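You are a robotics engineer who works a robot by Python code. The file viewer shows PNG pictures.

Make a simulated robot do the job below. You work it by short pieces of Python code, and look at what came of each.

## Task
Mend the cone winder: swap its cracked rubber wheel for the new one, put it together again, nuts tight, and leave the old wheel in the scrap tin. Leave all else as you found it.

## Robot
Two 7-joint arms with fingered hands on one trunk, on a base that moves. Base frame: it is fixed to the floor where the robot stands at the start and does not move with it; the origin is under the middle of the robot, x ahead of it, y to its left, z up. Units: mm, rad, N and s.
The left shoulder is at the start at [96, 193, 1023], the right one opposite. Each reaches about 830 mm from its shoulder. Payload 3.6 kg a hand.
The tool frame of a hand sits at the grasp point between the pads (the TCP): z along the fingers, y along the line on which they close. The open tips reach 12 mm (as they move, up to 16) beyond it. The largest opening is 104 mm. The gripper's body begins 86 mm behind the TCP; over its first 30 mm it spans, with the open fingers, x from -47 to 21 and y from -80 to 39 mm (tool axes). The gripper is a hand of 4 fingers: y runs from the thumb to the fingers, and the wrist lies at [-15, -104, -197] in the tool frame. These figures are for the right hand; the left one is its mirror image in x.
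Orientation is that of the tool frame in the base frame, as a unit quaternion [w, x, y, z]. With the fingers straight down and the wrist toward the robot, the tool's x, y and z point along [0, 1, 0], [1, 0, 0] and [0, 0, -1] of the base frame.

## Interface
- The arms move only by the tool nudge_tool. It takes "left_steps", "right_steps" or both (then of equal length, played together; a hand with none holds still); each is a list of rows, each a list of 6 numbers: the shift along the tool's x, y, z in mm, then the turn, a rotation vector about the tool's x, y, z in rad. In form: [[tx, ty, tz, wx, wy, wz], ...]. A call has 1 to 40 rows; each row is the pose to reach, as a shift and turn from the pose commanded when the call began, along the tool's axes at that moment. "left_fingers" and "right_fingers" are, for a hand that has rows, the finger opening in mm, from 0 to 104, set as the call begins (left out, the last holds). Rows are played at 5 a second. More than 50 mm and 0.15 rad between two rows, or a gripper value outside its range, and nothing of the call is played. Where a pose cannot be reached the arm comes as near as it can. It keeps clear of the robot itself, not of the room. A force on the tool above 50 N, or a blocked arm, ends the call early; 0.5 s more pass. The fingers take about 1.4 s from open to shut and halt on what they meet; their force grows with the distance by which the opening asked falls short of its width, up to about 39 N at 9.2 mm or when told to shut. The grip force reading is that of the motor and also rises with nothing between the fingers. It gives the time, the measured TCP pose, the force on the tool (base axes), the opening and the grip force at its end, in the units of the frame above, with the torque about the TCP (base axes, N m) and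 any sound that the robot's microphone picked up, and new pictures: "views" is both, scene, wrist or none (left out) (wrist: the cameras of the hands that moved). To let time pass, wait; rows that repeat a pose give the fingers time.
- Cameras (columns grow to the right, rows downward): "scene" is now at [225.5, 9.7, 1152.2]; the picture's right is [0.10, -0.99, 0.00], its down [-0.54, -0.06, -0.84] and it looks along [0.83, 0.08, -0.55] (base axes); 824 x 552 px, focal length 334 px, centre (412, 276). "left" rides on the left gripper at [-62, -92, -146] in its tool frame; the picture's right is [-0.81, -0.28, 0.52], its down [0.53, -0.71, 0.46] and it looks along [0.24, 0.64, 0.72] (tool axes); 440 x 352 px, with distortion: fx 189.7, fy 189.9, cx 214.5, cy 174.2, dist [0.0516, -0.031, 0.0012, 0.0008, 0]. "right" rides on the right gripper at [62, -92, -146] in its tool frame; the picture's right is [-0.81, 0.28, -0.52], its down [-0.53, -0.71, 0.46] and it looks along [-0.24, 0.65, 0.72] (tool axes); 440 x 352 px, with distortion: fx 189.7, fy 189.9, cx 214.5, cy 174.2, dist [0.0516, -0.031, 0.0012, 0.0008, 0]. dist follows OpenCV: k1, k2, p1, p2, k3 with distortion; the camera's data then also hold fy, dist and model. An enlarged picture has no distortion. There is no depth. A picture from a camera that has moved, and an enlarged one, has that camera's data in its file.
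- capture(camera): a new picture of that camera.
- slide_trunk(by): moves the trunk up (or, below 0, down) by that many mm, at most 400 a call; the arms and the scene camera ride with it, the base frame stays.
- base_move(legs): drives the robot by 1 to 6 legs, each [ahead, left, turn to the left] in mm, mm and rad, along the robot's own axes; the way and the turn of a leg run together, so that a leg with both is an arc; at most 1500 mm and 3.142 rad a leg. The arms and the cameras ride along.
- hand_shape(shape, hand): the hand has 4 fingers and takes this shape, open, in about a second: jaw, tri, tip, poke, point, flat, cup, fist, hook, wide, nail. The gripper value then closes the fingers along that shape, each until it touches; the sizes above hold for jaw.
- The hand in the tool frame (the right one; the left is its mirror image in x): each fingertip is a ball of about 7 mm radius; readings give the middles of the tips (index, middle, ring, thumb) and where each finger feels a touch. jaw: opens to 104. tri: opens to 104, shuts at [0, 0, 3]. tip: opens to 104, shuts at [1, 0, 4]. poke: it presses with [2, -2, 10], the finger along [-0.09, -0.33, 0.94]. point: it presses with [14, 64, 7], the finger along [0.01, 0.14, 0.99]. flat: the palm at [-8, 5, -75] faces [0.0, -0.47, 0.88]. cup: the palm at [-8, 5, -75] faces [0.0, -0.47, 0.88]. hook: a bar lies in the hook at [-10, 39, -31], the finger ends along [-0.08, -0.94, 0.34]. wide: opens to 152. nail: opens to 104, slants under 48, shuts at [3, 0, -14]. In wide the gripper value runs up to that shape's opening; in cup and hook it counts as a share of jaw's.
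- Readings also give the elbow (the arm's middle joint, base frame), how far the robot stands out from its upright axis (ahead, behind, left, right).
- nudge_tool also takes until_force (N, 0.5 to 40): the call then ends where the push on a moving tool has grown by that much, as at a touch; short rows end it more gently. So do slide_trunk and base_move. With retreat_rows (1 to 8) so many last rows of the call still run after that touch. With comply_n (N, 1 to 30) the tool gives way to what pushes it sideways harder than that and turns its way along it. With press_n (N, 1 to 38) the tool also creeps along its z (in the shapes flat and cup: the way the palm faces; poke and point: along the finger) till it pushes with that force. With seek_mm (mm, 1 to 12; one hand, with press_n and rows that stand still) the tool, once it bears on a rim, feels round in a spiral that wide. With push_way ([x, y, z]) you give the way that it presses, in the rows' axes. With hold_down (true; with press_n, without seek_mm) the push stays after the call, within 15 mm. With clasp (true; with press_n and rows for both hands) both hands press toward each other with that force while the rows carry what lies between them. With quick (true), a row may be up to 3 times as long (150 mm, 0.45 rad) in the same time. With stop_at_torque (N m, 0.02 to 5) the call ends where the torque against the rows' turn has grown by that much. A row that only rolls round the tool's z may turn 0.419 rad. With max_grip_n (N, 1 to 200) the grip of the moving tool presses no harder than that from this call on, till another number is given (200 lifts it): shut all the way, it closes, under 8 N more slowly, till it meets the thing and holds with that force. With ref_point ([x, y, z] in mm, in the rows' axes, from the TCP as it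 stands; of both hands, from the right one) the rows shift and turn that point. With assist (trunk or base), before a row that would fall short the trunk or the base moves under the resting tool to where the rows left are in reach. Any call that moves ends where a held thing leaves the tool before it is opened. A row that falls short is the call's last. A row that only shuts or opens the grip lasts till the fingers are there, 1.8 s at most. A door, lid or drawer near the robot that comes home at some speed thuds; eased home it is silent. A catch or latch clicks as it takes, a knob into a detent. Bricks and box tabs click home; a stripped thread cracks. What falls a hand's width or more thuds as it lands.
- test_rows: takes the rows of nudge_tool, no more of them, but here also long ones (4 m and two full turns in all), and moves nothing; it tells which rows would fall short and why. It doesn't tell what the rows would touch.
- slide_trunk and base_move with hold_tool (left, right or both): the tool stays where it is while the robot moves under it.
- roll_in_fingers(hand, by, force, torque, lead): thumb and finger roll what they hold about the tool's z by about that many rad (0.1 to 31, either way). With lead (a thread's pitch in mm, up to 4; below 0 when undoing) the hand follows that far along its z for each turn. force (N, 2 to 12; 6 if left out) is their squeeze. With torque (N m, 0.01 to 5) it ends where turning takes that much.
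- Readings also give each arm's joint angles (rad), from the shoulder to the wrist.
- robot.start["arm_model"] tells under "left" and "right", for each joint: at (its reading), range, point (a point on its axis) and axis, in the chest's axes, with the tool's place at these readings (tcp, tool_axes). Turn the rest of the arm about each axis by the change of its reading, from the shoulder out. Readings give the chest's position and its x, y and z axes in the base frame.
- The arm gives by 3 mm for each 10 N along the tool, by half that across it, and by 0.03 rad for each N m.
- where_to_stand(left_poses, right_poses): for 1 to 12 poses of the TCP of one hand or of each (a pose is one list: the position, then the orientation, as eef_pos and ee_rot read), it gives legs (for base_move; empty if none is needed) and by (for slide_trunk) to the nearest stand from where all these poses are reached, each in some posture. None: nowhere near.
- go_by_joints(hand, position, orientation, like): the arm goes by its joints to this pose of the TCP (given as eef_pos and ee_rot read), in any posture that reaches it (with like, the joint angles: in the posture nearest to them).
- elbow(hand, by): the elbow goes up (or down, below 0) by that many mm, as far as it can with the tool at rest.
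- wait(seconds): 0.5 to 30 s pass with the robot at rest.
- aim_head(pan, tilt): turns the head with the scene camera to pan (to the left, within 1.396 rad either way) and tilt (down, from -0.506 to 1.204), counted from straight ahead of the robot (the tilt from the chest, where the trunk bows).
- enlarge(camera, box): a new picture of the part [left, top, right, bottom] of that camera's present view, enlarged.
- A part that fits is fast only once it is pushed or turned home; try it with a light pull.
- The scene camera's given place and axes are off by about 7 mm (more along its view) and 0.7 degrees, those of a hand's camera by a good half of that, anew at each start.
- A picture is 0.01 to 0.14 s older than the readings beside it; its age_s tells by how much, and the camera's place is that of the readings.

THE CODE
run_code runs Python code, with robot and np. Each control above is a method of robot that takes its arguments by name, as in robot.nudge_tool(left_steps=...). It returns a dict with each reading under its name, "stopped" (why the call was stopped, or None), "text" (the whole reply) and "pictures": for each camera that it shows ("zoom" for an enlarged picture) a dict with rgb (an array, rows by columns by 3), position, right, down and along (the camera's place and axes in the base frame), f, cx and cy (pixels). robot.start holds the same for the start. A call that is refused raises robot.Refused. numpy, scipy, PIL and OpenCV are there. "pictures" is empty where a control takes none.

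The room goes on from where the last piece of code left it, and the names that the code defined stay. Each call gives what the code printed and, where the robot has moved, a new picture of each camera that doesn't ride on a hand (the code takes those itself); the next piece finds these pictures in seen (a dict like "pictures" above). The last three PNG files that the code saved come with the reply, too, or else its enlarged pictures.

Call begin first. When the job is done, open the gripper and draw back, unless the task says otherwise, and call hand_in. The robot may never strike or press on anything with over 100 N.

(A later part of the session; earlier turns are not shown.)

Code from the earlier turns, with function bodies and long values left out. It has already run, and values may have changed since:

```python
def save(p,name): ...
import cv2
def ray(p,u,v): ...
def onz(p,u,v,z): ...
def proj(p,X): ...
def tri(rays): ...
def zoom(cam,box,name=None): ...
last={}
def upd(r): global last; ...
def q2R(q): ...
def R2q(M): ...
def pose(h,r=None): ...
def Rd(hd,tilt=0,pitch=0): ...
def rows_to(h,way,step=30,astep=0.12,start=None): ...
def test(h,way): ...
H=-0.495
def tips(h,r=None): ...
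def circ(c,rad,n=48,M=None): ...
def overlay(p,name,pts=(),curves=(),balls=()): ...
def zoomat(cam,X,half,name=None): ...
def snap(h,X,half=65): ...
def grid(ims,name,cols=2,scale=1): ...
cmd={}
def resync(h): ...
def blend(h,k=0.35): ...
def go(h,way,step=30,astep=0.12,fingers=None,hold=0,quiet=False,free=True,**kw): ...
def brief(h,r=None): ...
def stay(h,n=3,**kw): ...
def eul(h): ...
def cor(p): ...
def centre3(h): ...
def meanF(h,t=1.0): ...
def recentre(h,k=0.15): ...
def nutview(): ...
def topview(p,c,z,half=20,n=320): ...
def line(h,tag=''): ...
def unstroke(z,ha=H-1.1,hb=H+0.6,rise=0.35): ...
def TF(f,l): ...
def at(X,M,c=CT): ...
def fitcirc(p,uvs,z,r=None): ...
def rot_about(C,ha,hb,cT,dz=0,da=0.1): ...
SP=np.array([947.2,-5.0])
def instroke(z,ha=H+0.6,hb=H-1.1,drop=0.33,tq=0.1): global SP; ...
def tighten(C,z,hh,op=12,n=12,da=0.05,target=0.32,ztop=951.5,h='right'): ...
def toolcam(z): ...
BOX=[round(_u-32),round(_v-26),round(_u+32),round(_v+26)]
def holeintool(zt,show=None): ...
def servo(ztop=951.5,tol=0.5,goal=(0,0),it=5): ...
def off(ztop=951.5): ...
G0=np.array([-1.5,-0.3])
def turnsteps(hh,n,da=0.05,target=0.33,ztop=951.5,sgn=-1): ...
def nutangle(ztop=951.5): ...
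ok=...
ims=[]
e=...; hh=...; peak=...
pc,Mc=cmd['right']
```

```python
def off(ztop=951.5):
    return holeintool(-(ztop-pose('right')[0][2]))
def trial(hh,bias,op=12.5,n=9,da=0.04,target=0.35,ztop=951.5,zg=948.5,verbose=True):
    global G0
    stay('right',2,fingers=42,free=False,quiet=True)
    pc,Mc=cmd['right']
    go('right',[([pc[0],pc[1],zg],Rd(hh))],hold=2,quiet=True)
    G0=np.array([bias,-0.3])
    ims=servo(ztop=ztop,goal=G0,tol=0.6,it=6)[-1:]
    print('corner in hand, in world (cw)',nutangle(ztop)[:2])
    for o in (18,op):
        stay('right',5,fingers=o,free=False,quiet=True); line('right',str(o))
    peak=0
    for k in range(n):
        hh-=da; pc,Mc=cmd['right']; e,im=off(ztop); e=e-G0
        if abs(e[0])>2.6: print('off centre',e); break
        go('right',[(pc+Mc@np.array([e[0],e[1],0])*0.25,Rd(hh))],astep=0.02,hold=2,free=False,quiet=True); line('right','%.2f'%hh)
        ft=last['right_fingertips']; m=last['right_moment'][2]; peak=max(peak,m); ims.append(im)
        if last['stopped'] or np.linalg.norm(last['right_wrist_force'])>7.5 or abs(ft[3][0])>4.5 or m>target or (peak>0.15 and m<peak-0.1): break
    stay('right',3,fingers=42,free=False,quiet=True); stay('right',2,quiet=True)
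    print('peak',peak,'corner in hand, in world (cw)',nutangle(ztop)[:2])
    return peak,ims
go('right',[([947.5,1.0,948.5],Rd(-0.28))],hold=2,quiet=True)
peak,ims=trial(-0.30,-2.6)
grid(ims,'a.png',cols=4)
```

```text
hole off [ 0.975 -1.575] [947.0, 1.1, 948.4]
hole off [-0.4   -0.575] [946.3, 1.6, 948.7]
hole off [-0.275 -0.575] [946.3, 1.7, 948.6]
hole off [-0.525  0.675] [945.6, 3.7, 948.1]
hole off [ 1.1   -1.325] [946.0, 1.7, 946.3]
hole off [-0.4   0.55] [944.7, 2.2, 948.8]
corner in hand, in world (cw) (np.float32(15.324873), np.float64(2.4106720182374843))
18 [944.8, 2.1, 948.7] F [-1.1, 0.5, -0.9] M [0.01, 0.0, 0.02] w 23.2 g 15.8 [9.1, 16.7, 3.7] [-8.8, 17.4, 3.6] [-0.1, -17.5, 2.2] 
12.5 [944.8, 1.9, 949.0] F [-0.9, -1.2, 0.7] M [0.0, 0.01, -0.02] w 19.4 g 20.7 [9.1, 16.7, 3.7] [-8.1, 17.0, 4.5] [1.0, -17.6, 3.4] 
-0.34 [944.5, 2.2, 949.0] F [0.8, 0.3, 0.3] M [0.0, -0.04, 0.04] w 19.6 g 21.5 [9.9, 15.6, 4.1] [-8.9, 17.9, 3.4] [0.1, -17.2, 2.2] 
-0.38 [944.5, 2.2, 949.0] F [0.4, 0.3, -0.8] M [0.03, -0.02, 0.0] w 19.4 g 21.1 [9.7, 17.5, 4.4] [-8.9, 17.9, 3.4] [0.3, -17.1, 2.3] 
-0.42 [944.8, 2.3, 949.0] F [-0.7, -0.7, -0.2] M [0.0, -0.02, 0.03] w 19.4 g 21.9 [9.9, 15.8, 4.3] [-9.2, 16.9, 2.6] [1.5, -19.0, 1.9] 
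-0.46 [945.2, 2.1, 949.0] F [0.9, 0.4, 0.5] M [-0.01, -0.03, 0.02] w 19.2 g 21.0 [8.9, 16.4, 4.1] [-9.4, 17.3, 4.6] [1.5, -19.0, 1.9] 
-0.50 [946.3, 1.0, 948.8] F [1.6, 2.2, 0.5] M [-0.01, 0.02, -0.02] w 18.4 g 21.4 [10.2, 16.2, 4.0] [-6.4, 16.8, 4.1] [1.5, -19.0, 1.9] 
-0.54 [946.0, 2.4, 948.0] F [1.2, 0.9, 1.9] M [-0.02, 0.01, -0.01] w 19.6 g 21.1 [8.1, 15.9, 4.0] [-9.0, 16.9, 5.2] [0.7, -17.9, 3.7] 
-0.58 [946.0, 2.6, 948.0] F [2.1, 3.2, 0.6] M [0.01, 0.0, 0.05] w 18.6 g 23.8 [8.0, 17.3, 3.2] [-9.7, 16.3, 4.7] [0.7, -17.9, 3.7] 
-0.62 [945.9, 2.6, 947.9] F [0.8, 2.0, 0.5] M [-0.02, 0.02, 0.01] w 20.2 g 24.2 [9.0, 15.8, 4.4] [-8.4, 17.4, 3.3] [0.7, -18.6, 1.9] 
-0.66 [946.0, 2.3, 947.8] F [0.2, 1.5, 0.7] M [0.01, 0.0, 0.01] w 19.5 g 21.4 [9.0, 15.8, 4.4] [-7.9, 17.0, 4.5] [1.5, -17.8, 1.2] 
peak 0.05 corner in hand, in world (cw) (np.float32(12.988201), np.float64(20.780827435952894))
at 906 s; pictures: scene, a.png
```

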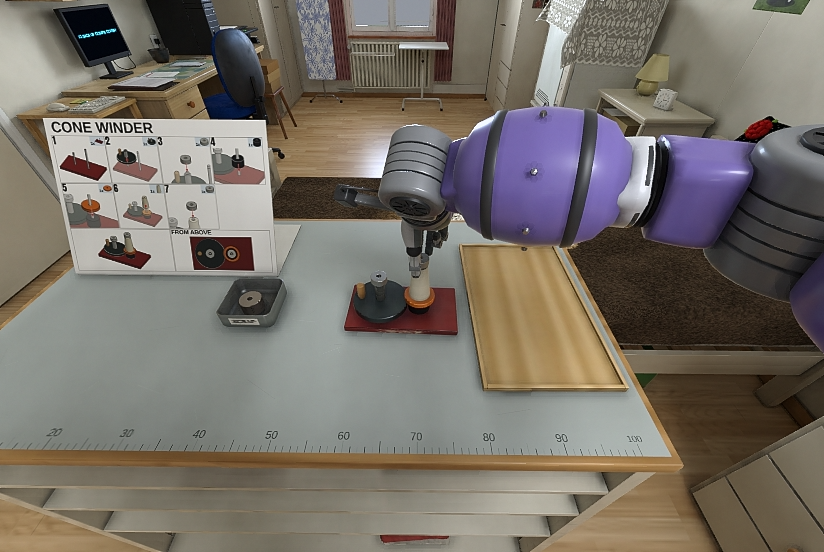

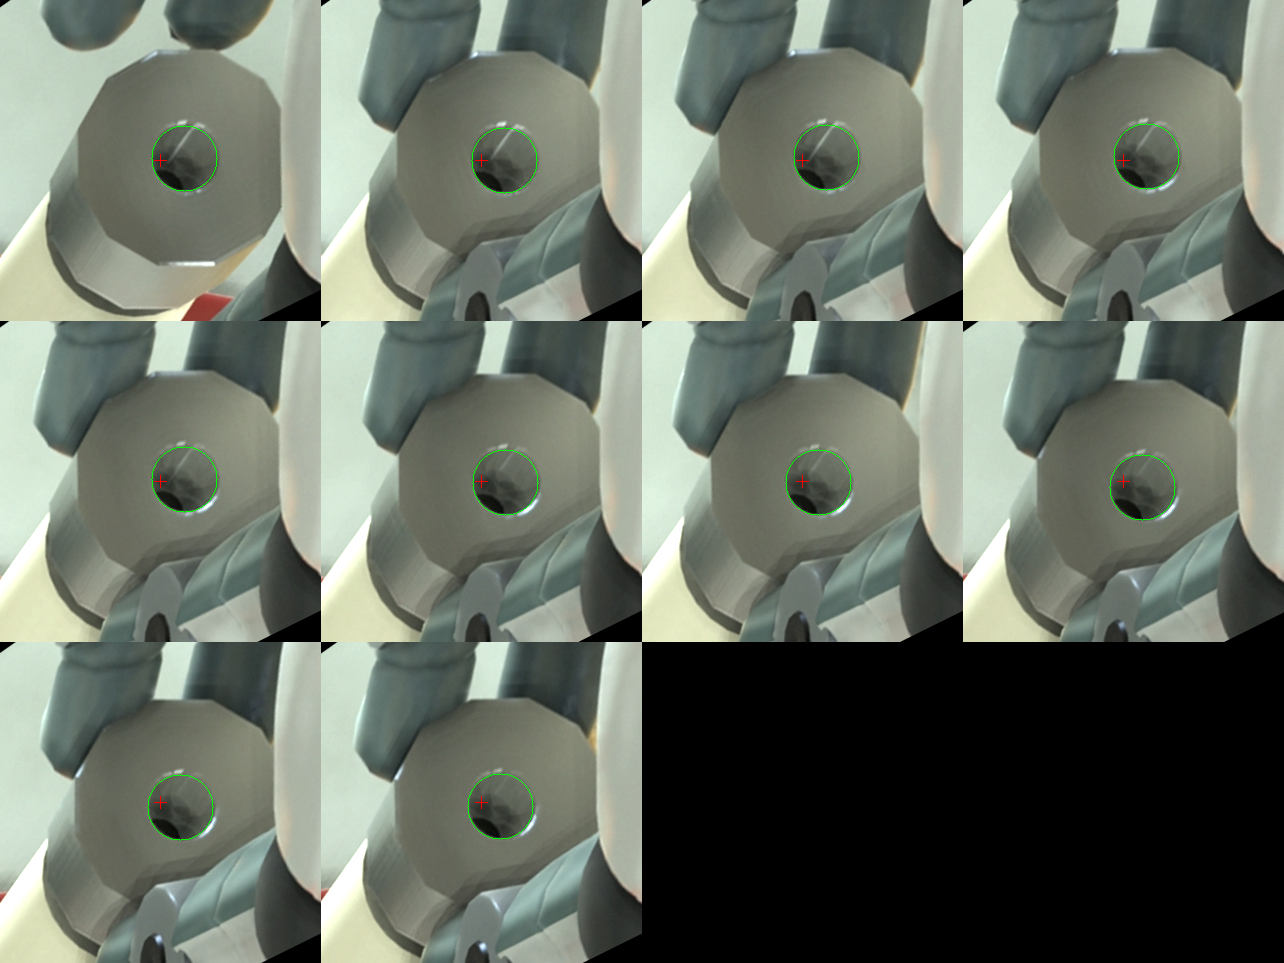

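```python
def line(h,tag=''):
    ft=last[h+'_fingertips']
    print(tag,last[h+'_eef_pos'],'F',last[h+'_wrist_force'],'M',last[h+'_moment'],'w',last[h+'_width'],'g',last[h+'_gripper_force'],ft[0],ft[1],ft[3],last['stopped'] or '')
    for ln in last['text'].split('\n'):
        if any(w in ln.lower() for w in ('sound','heard','crack','click','thud','microphone')): print('   SOUND',ln)
peak,ims=trial(-0.27,-2.3,n=16,da=0.04)
grid(ims,'a.png',cols=5,scale=0.8)
```

```text
hole off [ 0.05 -0.7 ] [945.6, 1.6, 948.5]
hole off [ 0.05 -0.7 ] [945.5, 1.5, 948.3]
hole off [-0.325  0.675] [945.0, 2.0, 948.9]
hole off [-0.325  0.675] [945.0, 1.9, 949.0]
hole off [-0.325 -0.2  ] [947.0, 2.4, 949.2]
corner in hand, in world (cw) (np.float32(6.709919), np.float64(22.145635083410177))
18 [946.1, 2.2, 947.7] F [-1.5, 0.5, -0.1] M [0.01, -0.02, 0.01] w 24.1 g 24.6 [8.6, 17.3, 3.2] [-9.2, 17.4, 3.8] [0.2, -17.3, 2.2] 
12.5 [946.0, 2.0, 949.3] F [-1.5, 2.2, -0.8] M [0.0, -0.05, -0.03] w 17.8 g 20.3 [9.9, 15.7, 3.1] [-9.2, 16.4, 4.7] [-1.6, -17.8, 1.5] 
-0.31 [946.1, 2.3, 949.0] F [2.0, 4.6, 0.1] M [0.01, -0.03, 0.03] w 18.9 g 27.6 [8.4, 16.0, 2.8] [-8.9, 18.0, 4.4] [-2.7, -16.8, 1.1] 
-0.35 [945.7, 1.6, 949.2] F [2.5, 5.2, 0.2] M [-0.02, -0.02, 0.06] w 19.0 g 27.2 [9.4, 15.9, 3.4] [-8.9, 18.0, 4.4] [-1.5, -17.1, 2.0] 
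-0.39 [945.9, 1.5, 949.2] F [1.4, 4.8, -0.3] M [-0.02, -0.03, 0.07] w 19.0 g 27.1 [8.8, 16.6, 3.3] [-8.9, 18.0, 4.4] [-0.1, -17.9, 2.3] 
-0.43 [946.0, 1.5, 949.1] F [-0.7, 5.1, 0.2] M [0.01, -0.01, 0.02] w 19.0 g 27.2 [8.8, 16.6, 3.3] [-8.9, 18.0, 4.4] [-0.1, -17.9, 2.3] 
-0.47 [946.2, 1.5, 948.5] F [0.6, 5.1, 0.0] M [0.03, -0.06, 0.05] w 19.0 g 27.0 [8.8, 16.6, 3.3] [-8.9, 18.0, 4.4] [-0.1, -17.9, 2.3] 
-0.51 [946.1, 1.5, 948.5] F [2.1, 3.2, 0.5] M [0.0, -0.08, 0.02] w 19.0 g 27.3 [8.8, 16.6, 3.3] [-8.9, 18.0, 4.4] [-0.1, -17.9, 2.3] 
-0.55 [946.3, 1.5, 948.4] F [-0.1, 5.6, -0.7] M [0.0, -0.02, 0.0] w 19.0 g 27.1 [8.8, 16.6, 3.3] [-8.9, 18.0, 4.4] [-0.1, -17.9, 2.3] 
-0.59 [946.1, 1.5, 948.3] F [1.8, 5.2, 1.8] M [0.03, -0.01, 0.04] w 19.0 g 26.8 [8.8, 16.6, 3.3] [-8.9, 18.0, 4.4] [-0.1, -17.9, 2.3] 
-0.63 [946.1, 1.6, 948.5] F [3.7, 3.0, -0.2] M [0.03, -0.04, 0.07] w 19.0 g 27.2 [8.8, 16.6, 3.3] [-8.9, 18.0, 4.4] [-0.1, -17.1, 2.5] 
-0.67 [946.2, 1.6, 948.4] F [2.6, 5.4, 0.0] M [-0.02, -0.01, 0.08] w 19.0 g 27.2 [8.8, 16.6, 3.3] [-8.9, 18.0, 4.4] [0.5, -18.0, 2.0] 
-0.71 [946.4, 1.8, 948.4] F [2.8, 4.1, -1.2] M [0.01, -0.03, 0.09] w 19.0 g 27.4 [8.8, 16.6, 3.3] [-8.9, 18.0, 4.4] [-1.3, -17.8, 2.0] 
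-0.75 [946.1, 1.5, 948.5] F [4.5, 2.0, 1.3] M [-0.03, -0.07, 0.06] w 18.8 g 27.7 [8.0, 16.0, 3.6] [-6.6, 16.9, 4.7] [-1.3, -17.8, 2.0] 
-0.79 [946.6, 1.7, 948.5] F [1.9, 3.6, -0.2] M [-0.02, -0.06, 0.16] w 18.8 g 26.8 [8.0, 16.0, 3.6] [-7.6, 16.9, 4.1] [-1.3, -17.8, 2.0] 
-0.83 [944.9, 2.0, 948.8] F [3.2, 4.3, -0.6] M [0.04, -0.02, 0.18] w 18.9 g 28.9 [8.0, 16.0, 3.6] [-10.0, 17.2, 3.3] [-1.4, -17.7, 2.0] 
-0.87 [945.1, 2.0, 948.8] F [1.9, 4.3, 0.3] M [0.01, -0.04, 0.22] w 19.1 g 27.6 [8.0, 16.0, 3.6] [-10.9, 15.5, 2.9] [-0.8, -17.7, 2.2] 
-0.91 [944.9, 2.0, 948.9] F [4.6, 2.7, 0.2] M [-0.01, -0.08, 0.19] w 19.1 g 27.7 [8.0, 16.0, 3.6] [-9.8, 17.8, 3.2] [-1.0, -16.2, 2.0] 
peak 0.22 corner in hand, in world (cw) (np.float32(8.049179), np.float64(29.51263548870022))
at 933 s; pictures: scene, a.png
```

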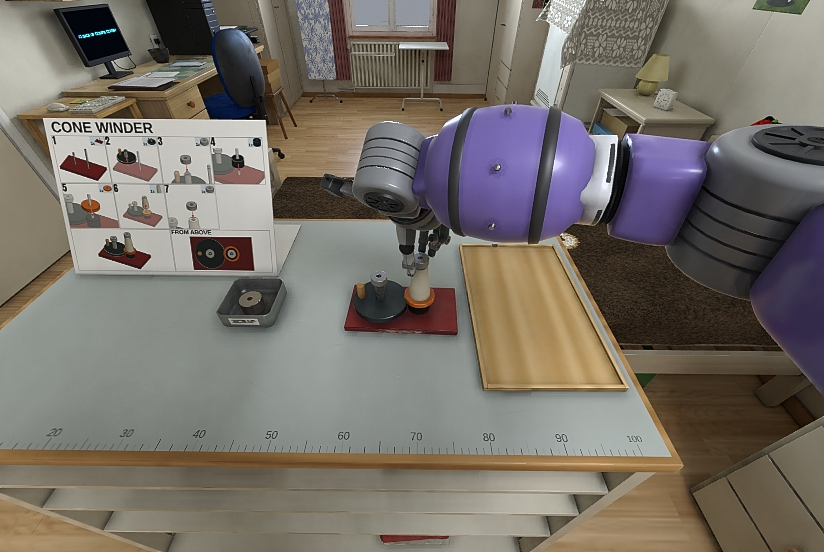

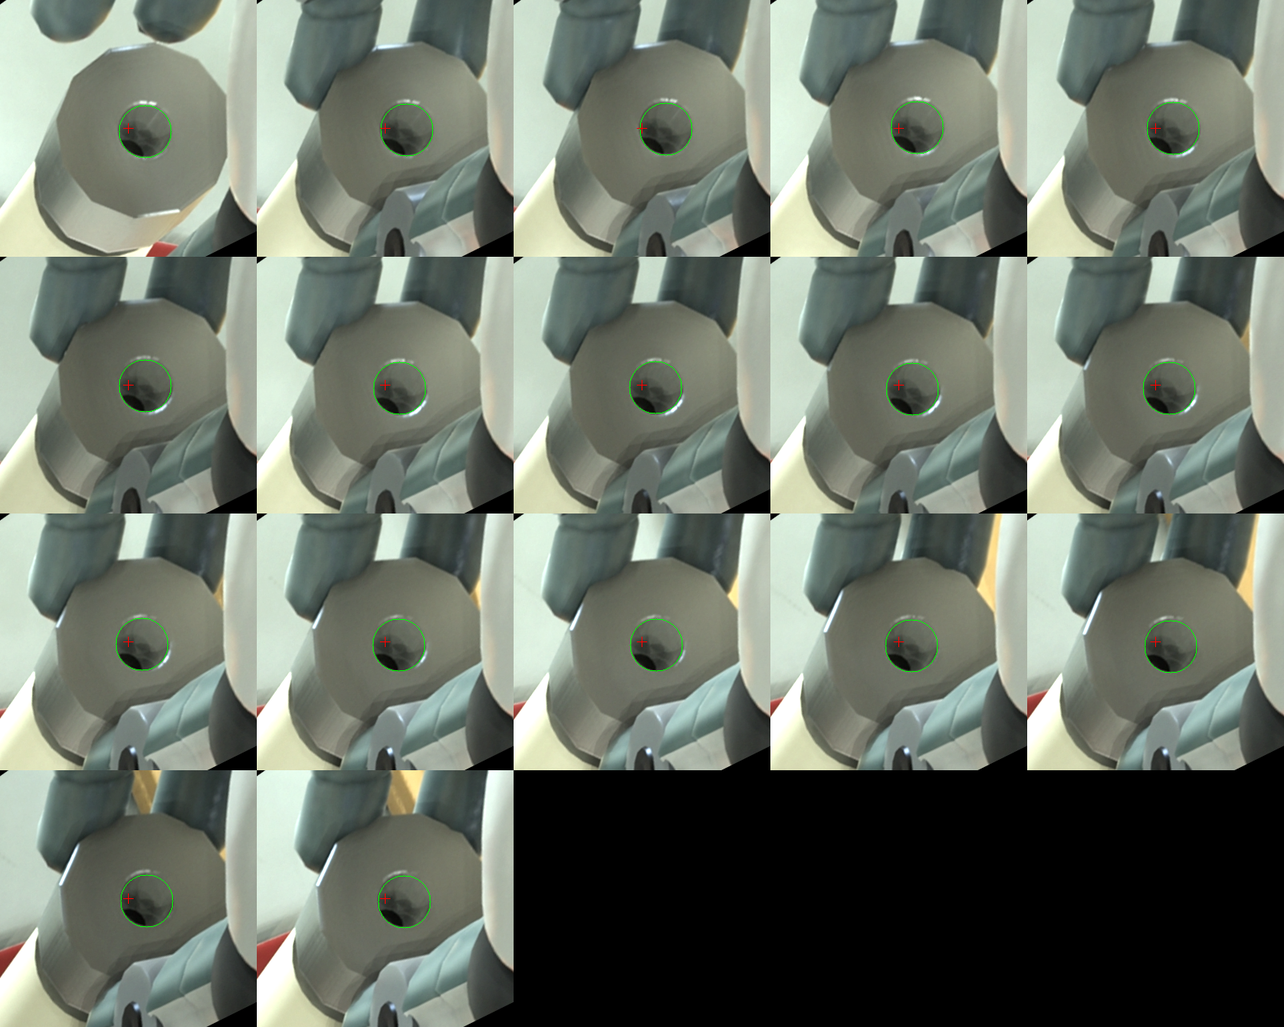

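```python
peak,ims=trial(-0.25,-2.5,op=12,n=14,da=0.04,target=0.34)
grid(ims,'a.png',cols=5,scale=0.8)
```

```text
hole off [1.5  0.55] [944.5, 0.1, 949.5]
hole off [ 0.5 -0.2] [945.6, 3.0, 948.7]
corner in hand, in world (cw) (np.float32(14.12306), np.float64(28.664549212753258))
18 [945.3, 3.0, 948.2] F [-1.3, 0.7, 0.0] M [0.0, -0.07, -0.01] w 22.9 g 20.7 [9.8, 17.5, 2.8] [-8.5, 17.7, 2.7] [-0.4, -17.5, 1.7] 
12 [945.0, -1.0, 948.5] F [-5.3, -4.7, 0.6] M [-0.02, -0.02, -0.11] w 18.3 g 23.9 [10.2, 18.3, 4.1] [-9.9, 14.0, 3.3] [2.2, -17.1, 1.8] 
off centre [3.375 0.05 ]
peak 0 corner in hand, in world (cw) (np.float32(14.220014), np.float64(29.17366985322772))
at 942 s; pictures: scene, a.png
```

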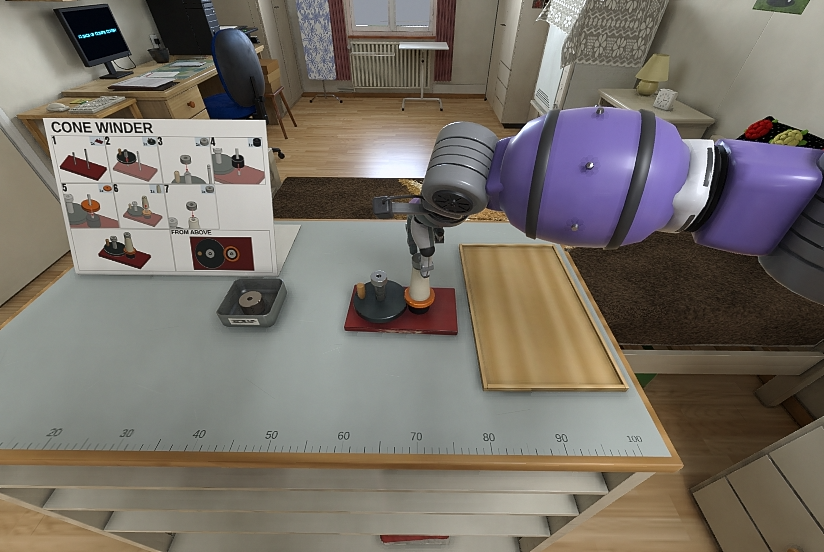

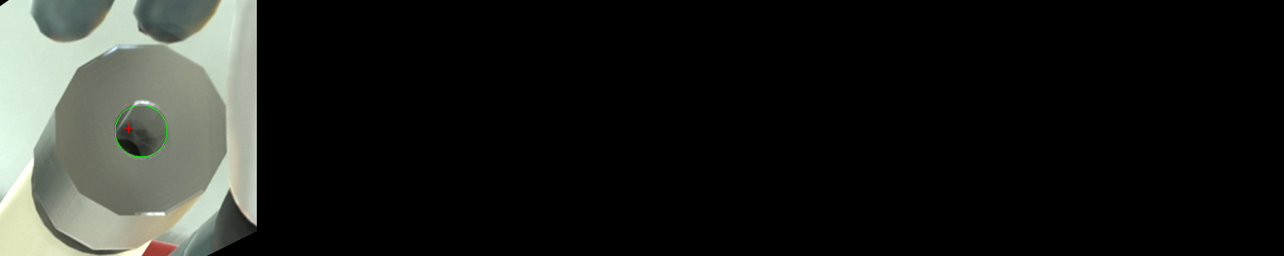

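```python
def trial2(hh,bias,ops=(16,12),sw=0.13,n=14,da=0.035,target=0.34,ztop=951.5,zg=948.5):
    global G0
    stay('right',2,fingers=42,free=False,quiet=True)
    pc,Mc=cmd['right']
    go('right',[([pc[0],pc[1],zg],Rd(hh))],hold=2,quiet=True)
    G0=np.array([bias,-0.3])
    ims=servo(ztop=ztop,goal=G0,tol=0.6,it=7)[-1:]
    print('corner in hand, in world (cw)',nutangle(ztop)[:2])
    stay('right',5,fingers=ops[0],free=False,quiet=True); line('right',str(ops[0]))
    peak=0; hard=False
    for k in range(n):
        hh-=da; pc,Mc=cmd['right']; e,im=off(ztop); print('    off',e); e=e-G0; ims.append(im)
        if abs(e[0])>3: print('off centre',e); break
        f=None
        if not hard and peak>sw: f=ops[1]; hard=True; print('squeeze')
        go('right',[(pc+Mc@np.array([e[0],e[1],0])*0.25,Rd(hh))],astep=0.02,hold=2,free=False,quiet=True,fingers=f); line('right','%.2f'%hh)
        ft=last['right_fingertips']; m=last['right_moment'][2]; peak=max(peak,m)
        if last['stopped'] or np.linalg.norm(last['right_wrist_force'])>8 or abs(ft[3][0])>4.5 or m>target or (peak>0.15 and m<peak-0.12): break
    stay('right',3,fingers=42,free=False,quiet=True); stay('right',2,quiet=True)
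    print('peak',peak,'corner in hand, in world (cw)',nutangle(ztop)[:2])
    return peak,ims
peak,ims=trial2(-0.25,-3.0)
grid(ims,'a.png',cols=5,scale=0.8)
```

```text
hole off [ 1.125 -0.575] [943.4, 1.6, 947.5]
hole off [-0.625  1.05 ] [944.1, 1.4, 948.8]
hole off [-0.125 -0.45 ] [946.1, 3.2, 947.9]
corner in hand, in world (cw) (np.float32(14.5897455), np.float64(28.970441285897806))
16 [946.6, 3.0, 947.7] F [1.2, -0.3, 0.4] M [0.02, -0.02, -0.02] w 20.3 g 17.0 [8.6, 15.7, 4.2] [-9.5, 17.1, 4.2] [-0.5, -18.6, 1.9] 
    off [-3.   -1.25]
-0.29 [946.2, 3.2, 947.7] F [3.9, 1.4, -0.6] M [0.02, -0.04, 0.02] w 19.4 g 14.7 [8.6, 15.7, 4.2] [-9.5, 17.1, 4.2] [-0.3, -17.5, 1.9] 
    off [-3.125 -0.875]
-0.32 [946.3, 3.2, 947.8] F [3.1, 0.2, -0.8] M [0.0, -0.07, 0.06] w 20.4 g 15.6 [8.6, 15.7, 4.2] [-7.8, 18.3, 4.5] [0.1, -19.0, 1.4] 
    off [-3.125 -0.875]
-0.36 [946.3, 3.4, 947.9] F [3.9, 1.7, -0.7] M [0.02, -0.06, 0.14] w 19.4 g 14.3 [8.6, 15.7, 4.2] [-7.8, 18.3, 4.5] [-0.5, -17.6, 2.1] 
    off [-3.375 -0.75 ]
squeeze
-0.39 [946.2, 3.7, 947.8] F [2.7, 1.9, 0.6] M [-0.02, -0.03, 0.18] w 17.7 g 22.3 [8.6, 15.7, 4.2] [-9.1, 17.5, 4.1] [-0.5, -17.6, 2.1] 
    off [-3.5 -0.5]
-0.43 [946.5, 3.3, 948.1] F [1.7, 1.4, 0.1] M [0.0, -0.06, 0.22] w 17.7 g 23.1 [9.2, 14.7, 3.7] [-7.9, 17.7, 3.6] [-0.5, -17.6, 2.1] 
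    off [-3.125 -0.75 ]
-0.46 [945.9, 3.1, 947.9] F [2.8, 2.0, 0.4] M [0.01, -0.05, 0.26] w 17.7 g 24.7 [10.3, 16.8, 3.8] [-9.8, 17.2, 4.3] [-0.6, -18.7, 2.1] 
    off [-2.625 -0.375]
-0.50 [946.4, 3.4, 947.8] F [1.7, 2.0, 0.0] M [-0.01, -0.03, 0.29] w 18.0 g 27.0 [7.7, 16.0, 4.2] [-9.8, 17.2, 4.3] [-0.6, -18.7, 2.1] 
    off [-3.125 -0.625]
-0.53 [946.6, 3.1, 947.9] F [1.7, 1.0, 0.1] M [0.02, -0.02, 0.27] w 17.8 g 25.1 [7.7, 16.0, 4.2] [-9.1, 16.9, 4.0] [-0.6, -18.7, 2.1] 
    off [-2.875 -0.875]
-0.57 [947.0, 3.5, 948.3] F [6.6, 4.5, 0.3] M [0.0, -0.05, 0.18] w 18.3 g 26.9 [7.9, 15.5, 4.3] [-9.1, 16.9, 4.0] [7.3, -15.8, 1.9] 
peak 0.29 corner in hand, in world (cw) (np.float32(5.674301), np.float64(7.776334241478452))
at 960 s; pictures: scene, a.png
```

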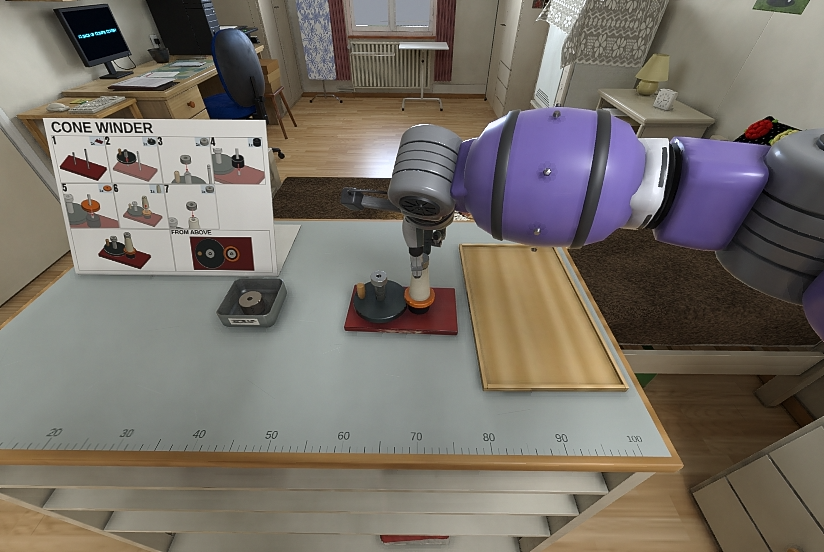

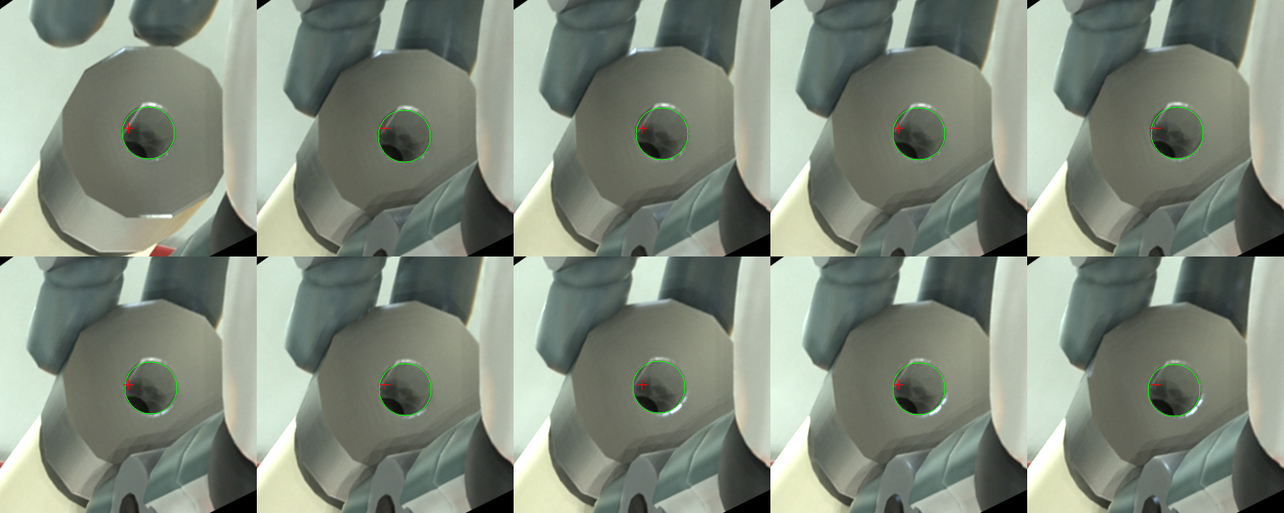

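```python
peak,ims=trial2(-0.35,-2.7,ops=(16,11),target=0.33)
grid(ims,'a.png',cols=5,scale=0.8)
```

```text
hole off [0.825 0.8  ] [944.6, 1.1, 948.9]
hole off [ 0.075 -0.075] [945.9, 1.2, 949.7]
corner in hand, in world (cw) (np.float32(17.209616), np.float64(7.5720523213339135))
16 [945.5, 1.3, 949.2] F [-3.1, 0.0, -0.3] M [-0.03, -0.04, -0.08] w 21.9 g 24.1 [7.9, 18.2, 3.0] [-10.3, 16.5, 3.5] [0.6, -17.2, 2.3] 
    off [-1.375  0.375]
-0.39 [945.6, 3.1, 949.4] F [-1.3, -1.9, 0.5] M [-0.03, -0.02, -0.16] w 20.9 g 22.1 [7.9, 18.2, 3.0] [-7.8, 16.5, 2.8] [-0.5, -16.7, 2.0] 
    off [-2.   0.5]
-0.42 [945.7, 3.5, 949.4] F [-1.4, -2.2, -0.6] M [-0.07, -0.02, -0.05] w 21.2 g 22.4 [7.9, 18.2, 3.0] [-7.8, 16.5, 2.8] [-0.5, -16.7, 2.0] 
    off [-2.375  0.5  ]
-0.46 [945.0, 1.4, 949.4] F [-2.8, -0.8, 0.6] M [-0.03, -0.03, -0.05] w 21.4 g 22.2 [8.0, 17.5, 3.2] [-7.8, 16.5, 2.8] [-2.4, -17.2, 2.9] 
    off [-2.75   0.125]
-0.49 [944.9, 1.7, 949.4] F [-2.0, -2.3, 0.2] M [-0.05, -0.05, 0.05] w 21.2 g 22.2 [8.0, 17.5, 3.2] [-8.8, 17.9, 4.3] [-2.4, -17.2, 2.9] 
    off [-2.875  0.375]
-0.53 [945.1, 1.6, 949.2] F [-3.1, -0.9, 1.3] M [-0.06, -0.04, 0.12] w 21.2 g 22.2 [8.0, 17.5, 3.2] [-8.8, 17.9, 4.3] [-2.4, -17.2, 2.9] 
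    off [-2.75   0.125]
-0.56 [945.1, 1.7, 949.4] F [-3.1, 0.3, 0.5] M [-0.03, -0.04, 0.18] w 21.2 g 21.8 [9.4, 17.2, 2.2] [-8.8, 17.9, 4.3] [-3.4, -17.1, 2.5] 
    off [-2.875  0.25 ]
squeeze
-0.60 [943.3, -1.4, 949.8] F [-10.8, -6.9, 1.8] M [-0.02, 0.02, 0.04] w 16.4 g 24.3 [6.2, 19.4, 3.8] [-9.4, 13.9, 3.4] [1.4, -16.3, 2.8] 
!! off by [-5.079 -4.821  0.963]
!! off by [-5.079 -4.821  0.963]
peak 0.18 corner in hand, in world (cw) (np.float32(4.9150877), np.float64(9.479052759544075))
at 975 s; pictures: scene, a.png
```

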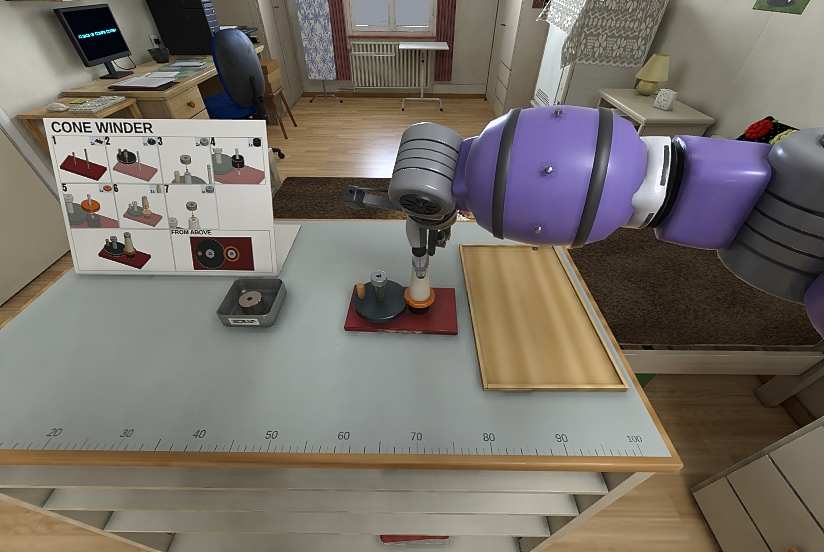

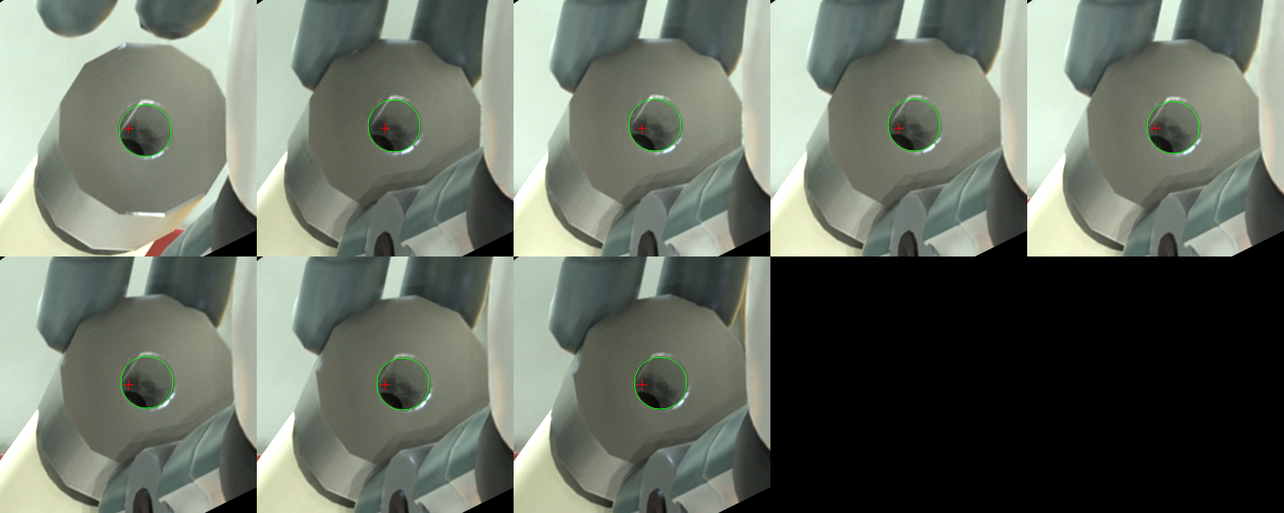

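```python
go('right',[([946,2.5,947.5],Rd(-0.41))],hold=2)
peak,ims=trial2(-0.41,-3.3,ops=(16,12),target=0.32,zg=947.3,n=10)
grid(ims,'a.png',cols=5,scale=0.8)
```

```text
right pos [948.6, 3.5, 948.2] F [0.8, 0.2, 0.2] M [0.01, -0.01, -0.01] w 41.3 g 0.0
hole off [-1.95 -0.95] [947.2, 4.4, 946.1]
hole off [-0.2   -0.325] [945.6, 4.3, 945.4]
corner in hand, in world (cw) (np.float32(16.300291), np.float64(9.873164701352927))
16 [946.3, 3.5, 946.4] F [-1.3, 1.0, 0.1] M [-0.01, 0.02, 0.0] w 23.0 g 20.2 [8.4, 16.9, 3.4] [-8.6, 18.8, 3.0] [0.4, -18.5, 1.4] 
    off [-4.    0.25]
-0.44 [946.6, 3.5, 946.7] F [-0.2, 2.1, 0.5] M [0.0, -0.03, 0.01] w 20.5 g 20.2 [8.7, 16.6, 3.8] [-9.6, 18.0, 4.2] [-0.6, -18.0, 1.9] 
    off [-4.     0.125]
-0.48 [947.7, 3.5, 945.9] F [0.8, 2.8, -0.3] M [0.0, 0.01, 0.06] w 20.5 g 18.4 [8.2, 15.7, 3.1] [-9.6, 18.0, 4.2] [-0.6, -18.0, 1.9] 
    off [-3.75  -0.875]
-0.52 [947.8, 3.9, 945.8] F [1.7, 1.9, 0.8] M [-0.04, -0.03, 0.1] w 20.5 g 19.2 [8.2, 15.7, 3.1] [-9.6, 18.0, 4.2] [-1.9, -18.1, 2.7] 
    off [-4.25  -0.625]
-0.55 [947.7, 3.7, 946.0] F [0.9, 3.1, -0.1] M [-0.02, 0.02, 0.16] w 20.5 g 18.8 [8.2, 15.7, 3.1] [-7.6, 18.8, 4.0] [-1.9, -18.1, 2.7] 
    off [-3.875 -0.625]
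squeeze
-0.59 [945.9, 3.7, 946.8] F [1.7, 1.5, -0.4] M [0.0, -0.01, 0.22] w 17.2 g 23.9 [9.3, 16.2, 4.0] [-8.5, 17.2, 3.6] [-0.1, -18.1, 2.0] 
    off [-2.625 -0.375]
-0.62 [946.2, 4.1, 946.8] F [1.2, -0.2, -0.5] M [-0.04, -0.08, 0.22] w 17.5 g 24.3 [9.3, 16.2, 4.0] [-8.9, 17.9, 3.9] [-1.1, -18.2, 3.3] 
    off [-3.25 -0.5 ]
-0.66 [946.3, 4.1, 946.8] F [0.6, 2.1, -0.4] M [0.0, -0.06, 0.3] w 17.4 g 23.6 [9.3, 16.2, 4.0] [-8.9, 17.9, 3.9] [-2.1, -17.5, 2.2] 
    off [-3.25 -0.5 ]
-0.69 [946.8, 3.5, 947.1] F [3.7, 4.4, -0.5] M [-0.04, -0.04, 0.26] w 17.5 g 23.5 [9.3, 14.4, 4.6] [-8.9, 17.9, 3.9] [6.1, -16.1, 1.6] 
peak 0.3 corner in hand, in world (cw) (np.float32(0.89576054), np.float64(9.712770636745283))
at 990 s; pictures: scene, a.png
```

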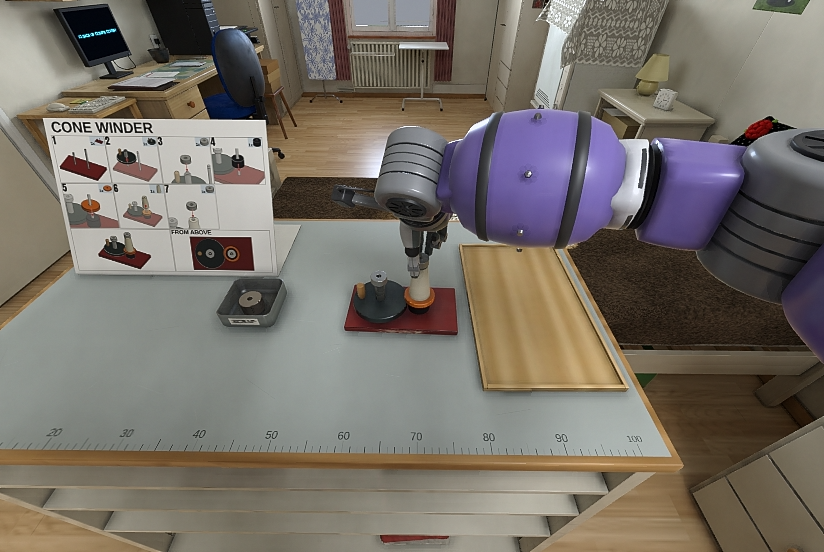

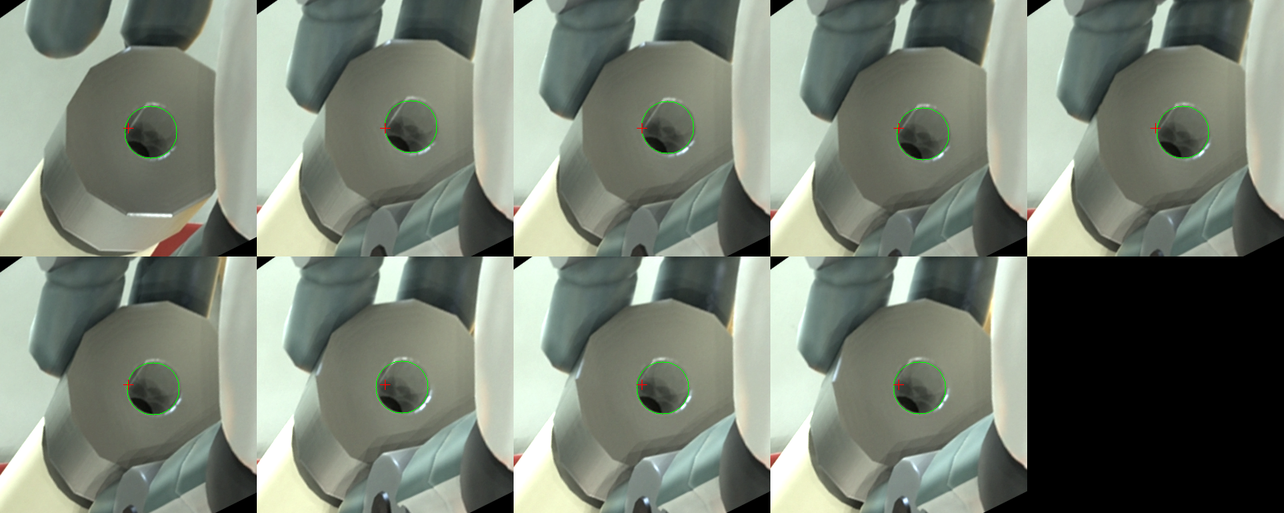

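```python
pc,Mc=cmd['right']
go('right',[([pc[0],pc[1],1000],Mc)],step=12,hold=1)
go('right',[([946.5,1.5,1000],Rd(H))],hold=2)
wv=zoomat('right',[963,32,925],75,'a.png')
def findhole(z,guess,zt):
    n=321; g=np.linspace(-20,20,n); X,Y=np.meshgrid(-g,-g,indexing='ij')
    uv=proj(z,np.stack([guess[0]+X.ravel(),guess[1]+Y.ravel(),np.full(n*n,zt)],1)).reshape(n,n,2).astype(np.float32)
    gr=np.log(cv2.remap(z['rgb'],uv[...,0],uv[...,1],cv2.INTER_LINEAR).astype(np.float32).mean(2)+5)
    k=np.arange(-48,49)/8.; rr=np.hypot(*np.meshgrid(k,k))
    K=((rr>4.3)&(rr<5.6)).astype(np.float32); K/=K.sum(); K2=((rr<3.9)&(rr>2.4)).astype(np.float32); K-=K2/K2.sum()
    S=cv2.filter2D(gr,-1,K); S[np.hypot(X,Y)>9]=-9
    i,j=np.unravel_index(S.argmax(),S.shape); return np.array([guess[0]+X[i,j],guess[1]+Y[i,j]])
N1=findhole(wv,[946.5,1.5],951.5); N2=findhole(wv,[980,65],906.8); print(N1,N2,np.linalg.norm(N1-N2))
go('right',[([*N2,1000],Rd(H+0.25))],hold=1)
go('right',[([*N2,935],Rd(H+0.25))],step=8,hold=2,until_force=3)
w3=zoomat('scene',[*N2,910],80,'c.png')
wv=zoomat('right',[*N2,907],60,'b.png')
```

```text
right pos [945.2, 3.8, 999.5] F [-0.6, 0.5, -0.1] M [0.01, -0.01, -0.01] w 43.6 g 0.1
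right pos [947.5, 1.1, 999.6] F [-0.1, -0.4, -0.1] M [0.02, 0.01, 0.0] w 43.6 g 0.0
[945.375   1.75 ] [977.5    61.625] 67.94873987058185
right pos [977.8, 62.9, 999.9] F [-0.3, -1.0, -1.1] M [-0.01, 0.0, 0.03] w 43.6 g 0.1
right pos [977.4, 61.6, 937.1] F [0.1, 0.7, 0.2] M [-0.01, -0.04, 0.01] w 43.6 g 0.1
at 997 s; pictures: scene, a.png, c.png, b.png
```

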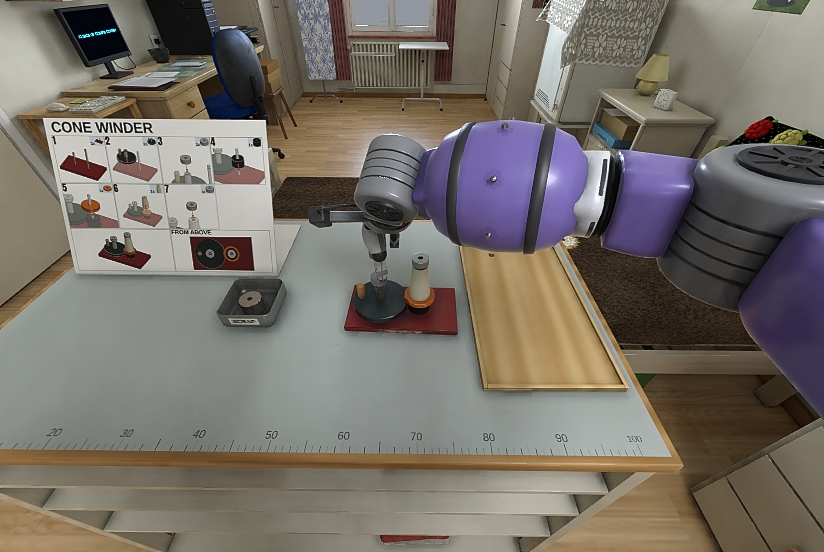

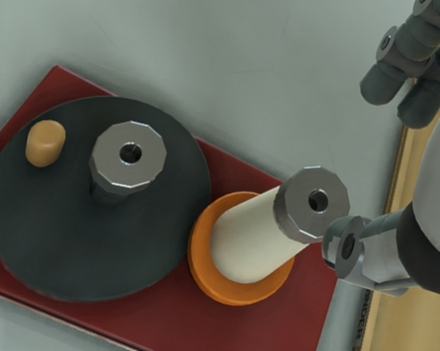

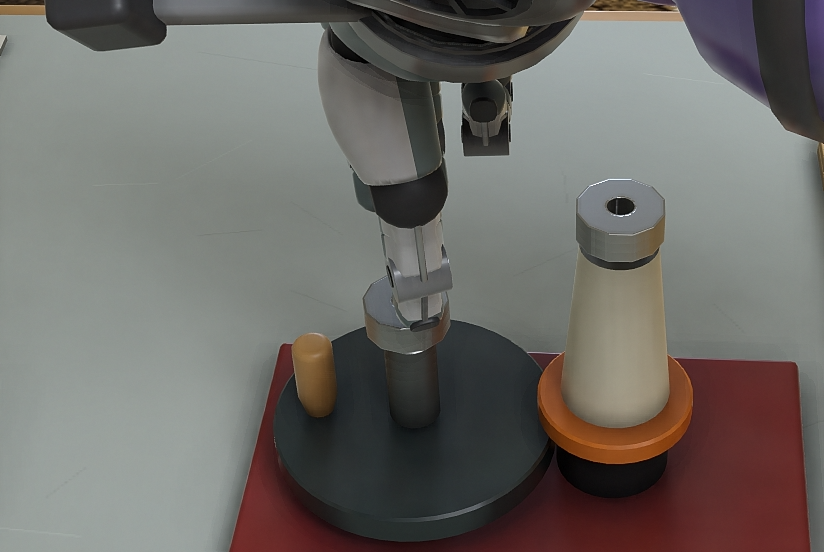

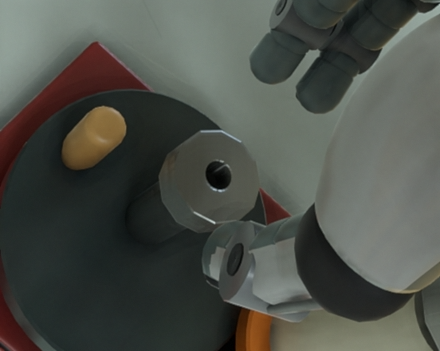

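```python
go('right',[([*N2,904],Rd(H+0.25))],step=4,hold=2,until_force=3)
if not last['stopped']:
    peak,ims=trial2(H+0.25,-3.0,ops=(17,17),sw=9,target=0.17,ztop=908,zg=904,n=8)
    grid(ims,'a.png',cols=5,scale=0.8)
w3=zoomat('scene',[*N2,910],80,'c.png')
```

```text
right pos [977.8, 61.4, 903.1] F [0.5, 0.7, -0.5] M [-0.02, 0.03, -0.01] w 43.6 g 0.1
hole off [ 3.75  -0.325] [977.8, 61.3, 903.2]
hole off [0.375 0.8  ] [977.2, 63.9, 905.2]
hole off [ 1.25 -1.45] [978.4, 65.6, 903.2]
hole off [-0.25 -0.2 ] [978.9, 65.8, 904.0]
corner in hand, in world (cw) (np.float32(14.918103), np.float64(29.137754572541546))
17 [978.8, 65.6, 904.2] F [-0.9, 0.5, -0.4] M [-0.04, -0.02, 0.01] w 21.8 g 20.5 [9.0, 17.0, 3.1] [-9.5, 18.4, 3.4] [0.1, -17.9, 2.1] 
    off [-3.125 -0.375]
-0.28 [978.8, 65.6, 904.2] F [-0.6, 0.7, -0.9] M [-0.02, -0.02, 0.06] w 21.3 g 18.3 [9.5, 15.9, 3.5] [-9.5, 18.4, 3.4] [0.1, -17.9, 2.1] 
    off [-3.125 -0.375]
-0.32 [978.8, 65.7, 904.3] F [0.1, 0.3, -0.1] M [0.0, 0.0, 0.08] w 21.2 g 16.7 [8.6, 16.6, 3.3] [-8.6, 17.4, 4.5] [0.0, -17.7, 3.3] 
    off [-3.125 -0.25 ]
-0.35 [979.6, 66.2, 904.7] F [-0.4, 0.7, -0.6] M [-0.02, -0.04, 0.15] w 21.4 g 19.9 [8.6, 16.6, 3.3] [-9.6, 18.0, 4.0] [-0.7, -17.9, 0.9] 
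    off [-4.    0.25]
-0.39 [980.0, 66.7, 904.7] F [2.7, 3.0, -0.5] M [0.0, 0.01, 0.09] w 21.7 g 20.0 [8.6, 16.6, 3.3] [-8.7, 18.8, 4.3] [5.3, -15.6, 2.0] 
peak 0.15 corner in hand, in world (cw) (np.float32(8.8463), np.float64(0.28998045782092774))
at 1012 s; pictures: scene, a.png, c.png
```

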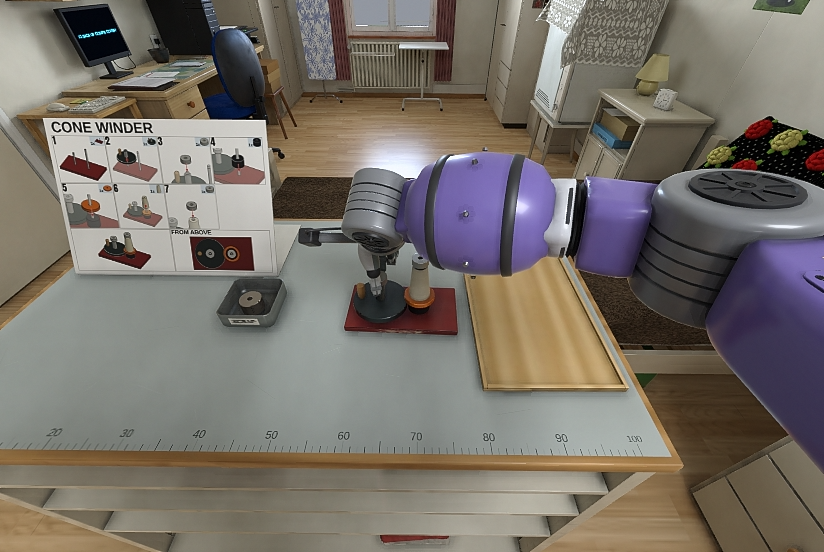

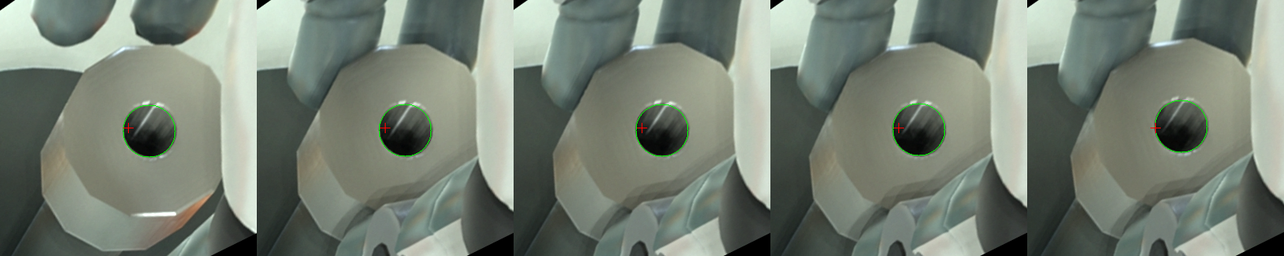

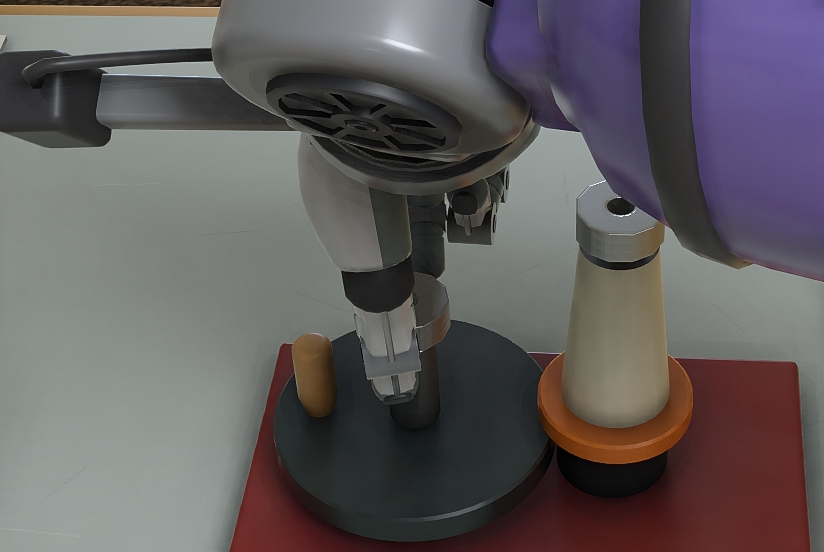

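```python
peak,ims=trial2(-0.25,-2.5,ops=(16,12.5),sw=0.11,target=0.25,ztop=908,zg=903.3,n=9)
grid(ims,'a.png',cols=5,scale=0.8)
```

```text
hole off [-1.5  1.3] [978.0, 65.6, 906.2]
hole off [ 0.375 -1.45 ] [979.3, 64.1, 903.2]
hole off [-0.375  0.675] [978.4, 65.1, 904.2]
hole off [-0.25  -0.075] [978.8, 64.5, 904.6]
corner in hand, in world (cw) (np.float32(13.350491), np.float64(27.731076738712336))
16 [979.2, 64.6, 904.3] F [1.4, 0.6, 0.2] M [0.0, -0.02, -0.02] w 20.3 g 19.2 [8.6, 16.2, 3.6] [-8.0, 16.9, 4.2] [0.1, -19.5, 1.8] 
    off [-3.   -0.75]
-0.29 [979.2, 64.6, 904.5] F [2.1, 1.5, 0.8] M [-0.03, -0.04, 0.09] w 18.3 g 10.0 [8.6, 16.2, 3.6] [-8.0, 16.9, 4.2] [-1.1, -18.9, 2.1] 
    off [-3.   -0.75]
-0.32 [978.8, 64.9, 904.7] F [3.9, 1.8, -0.8] M [0.0, -0.04, 0.06] w 18.7 g 10.1 [9.4, 15.9, 5.1] [-8.0, 16.9, 4.2] [-1.1, -18.9, 2.1] 
    off [-3.125 -0.25 ]
-0.36 [979.0, 64.7, 904.7] F [1.7, 2.3, 0.2] M [0.03, -0.05, 0.1] w 18.7 g 11.1 [9.4, 15.9, 5.1] [-8.0, 16.9, 4.2] [-1.1, -18.9, 2.1] 
    off [-3.    -0.375]
-0.39 [979.3, 64.7, 904.1] F [2.8, 2.6, 0.2] M [0.02, -0.01, 0.16] w 19.9 g 17.1 [8.7, 15.6, 4.3] [-8.0, 16.9, 4.2] [-2.5, -18.7, 3.0] 
    off [-3.    -0.625]
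squeeze
-0.43 [978.5, 64.9, 902.8] F [3.8, 1.9, -0.4] M [0.03, -0.07, 0.3] w 17.4 g 21.2 [9.5, 15.8, 3.6] [-8.0, 16.9, 4.2] [-2.1, -17.8, 2.1] 
peak 0.3 corner in hand, in world (cw) (np.float32(3.2337027), np.float64(27.728875904221304))
at 1026 s; pictures: scene, a.png
```

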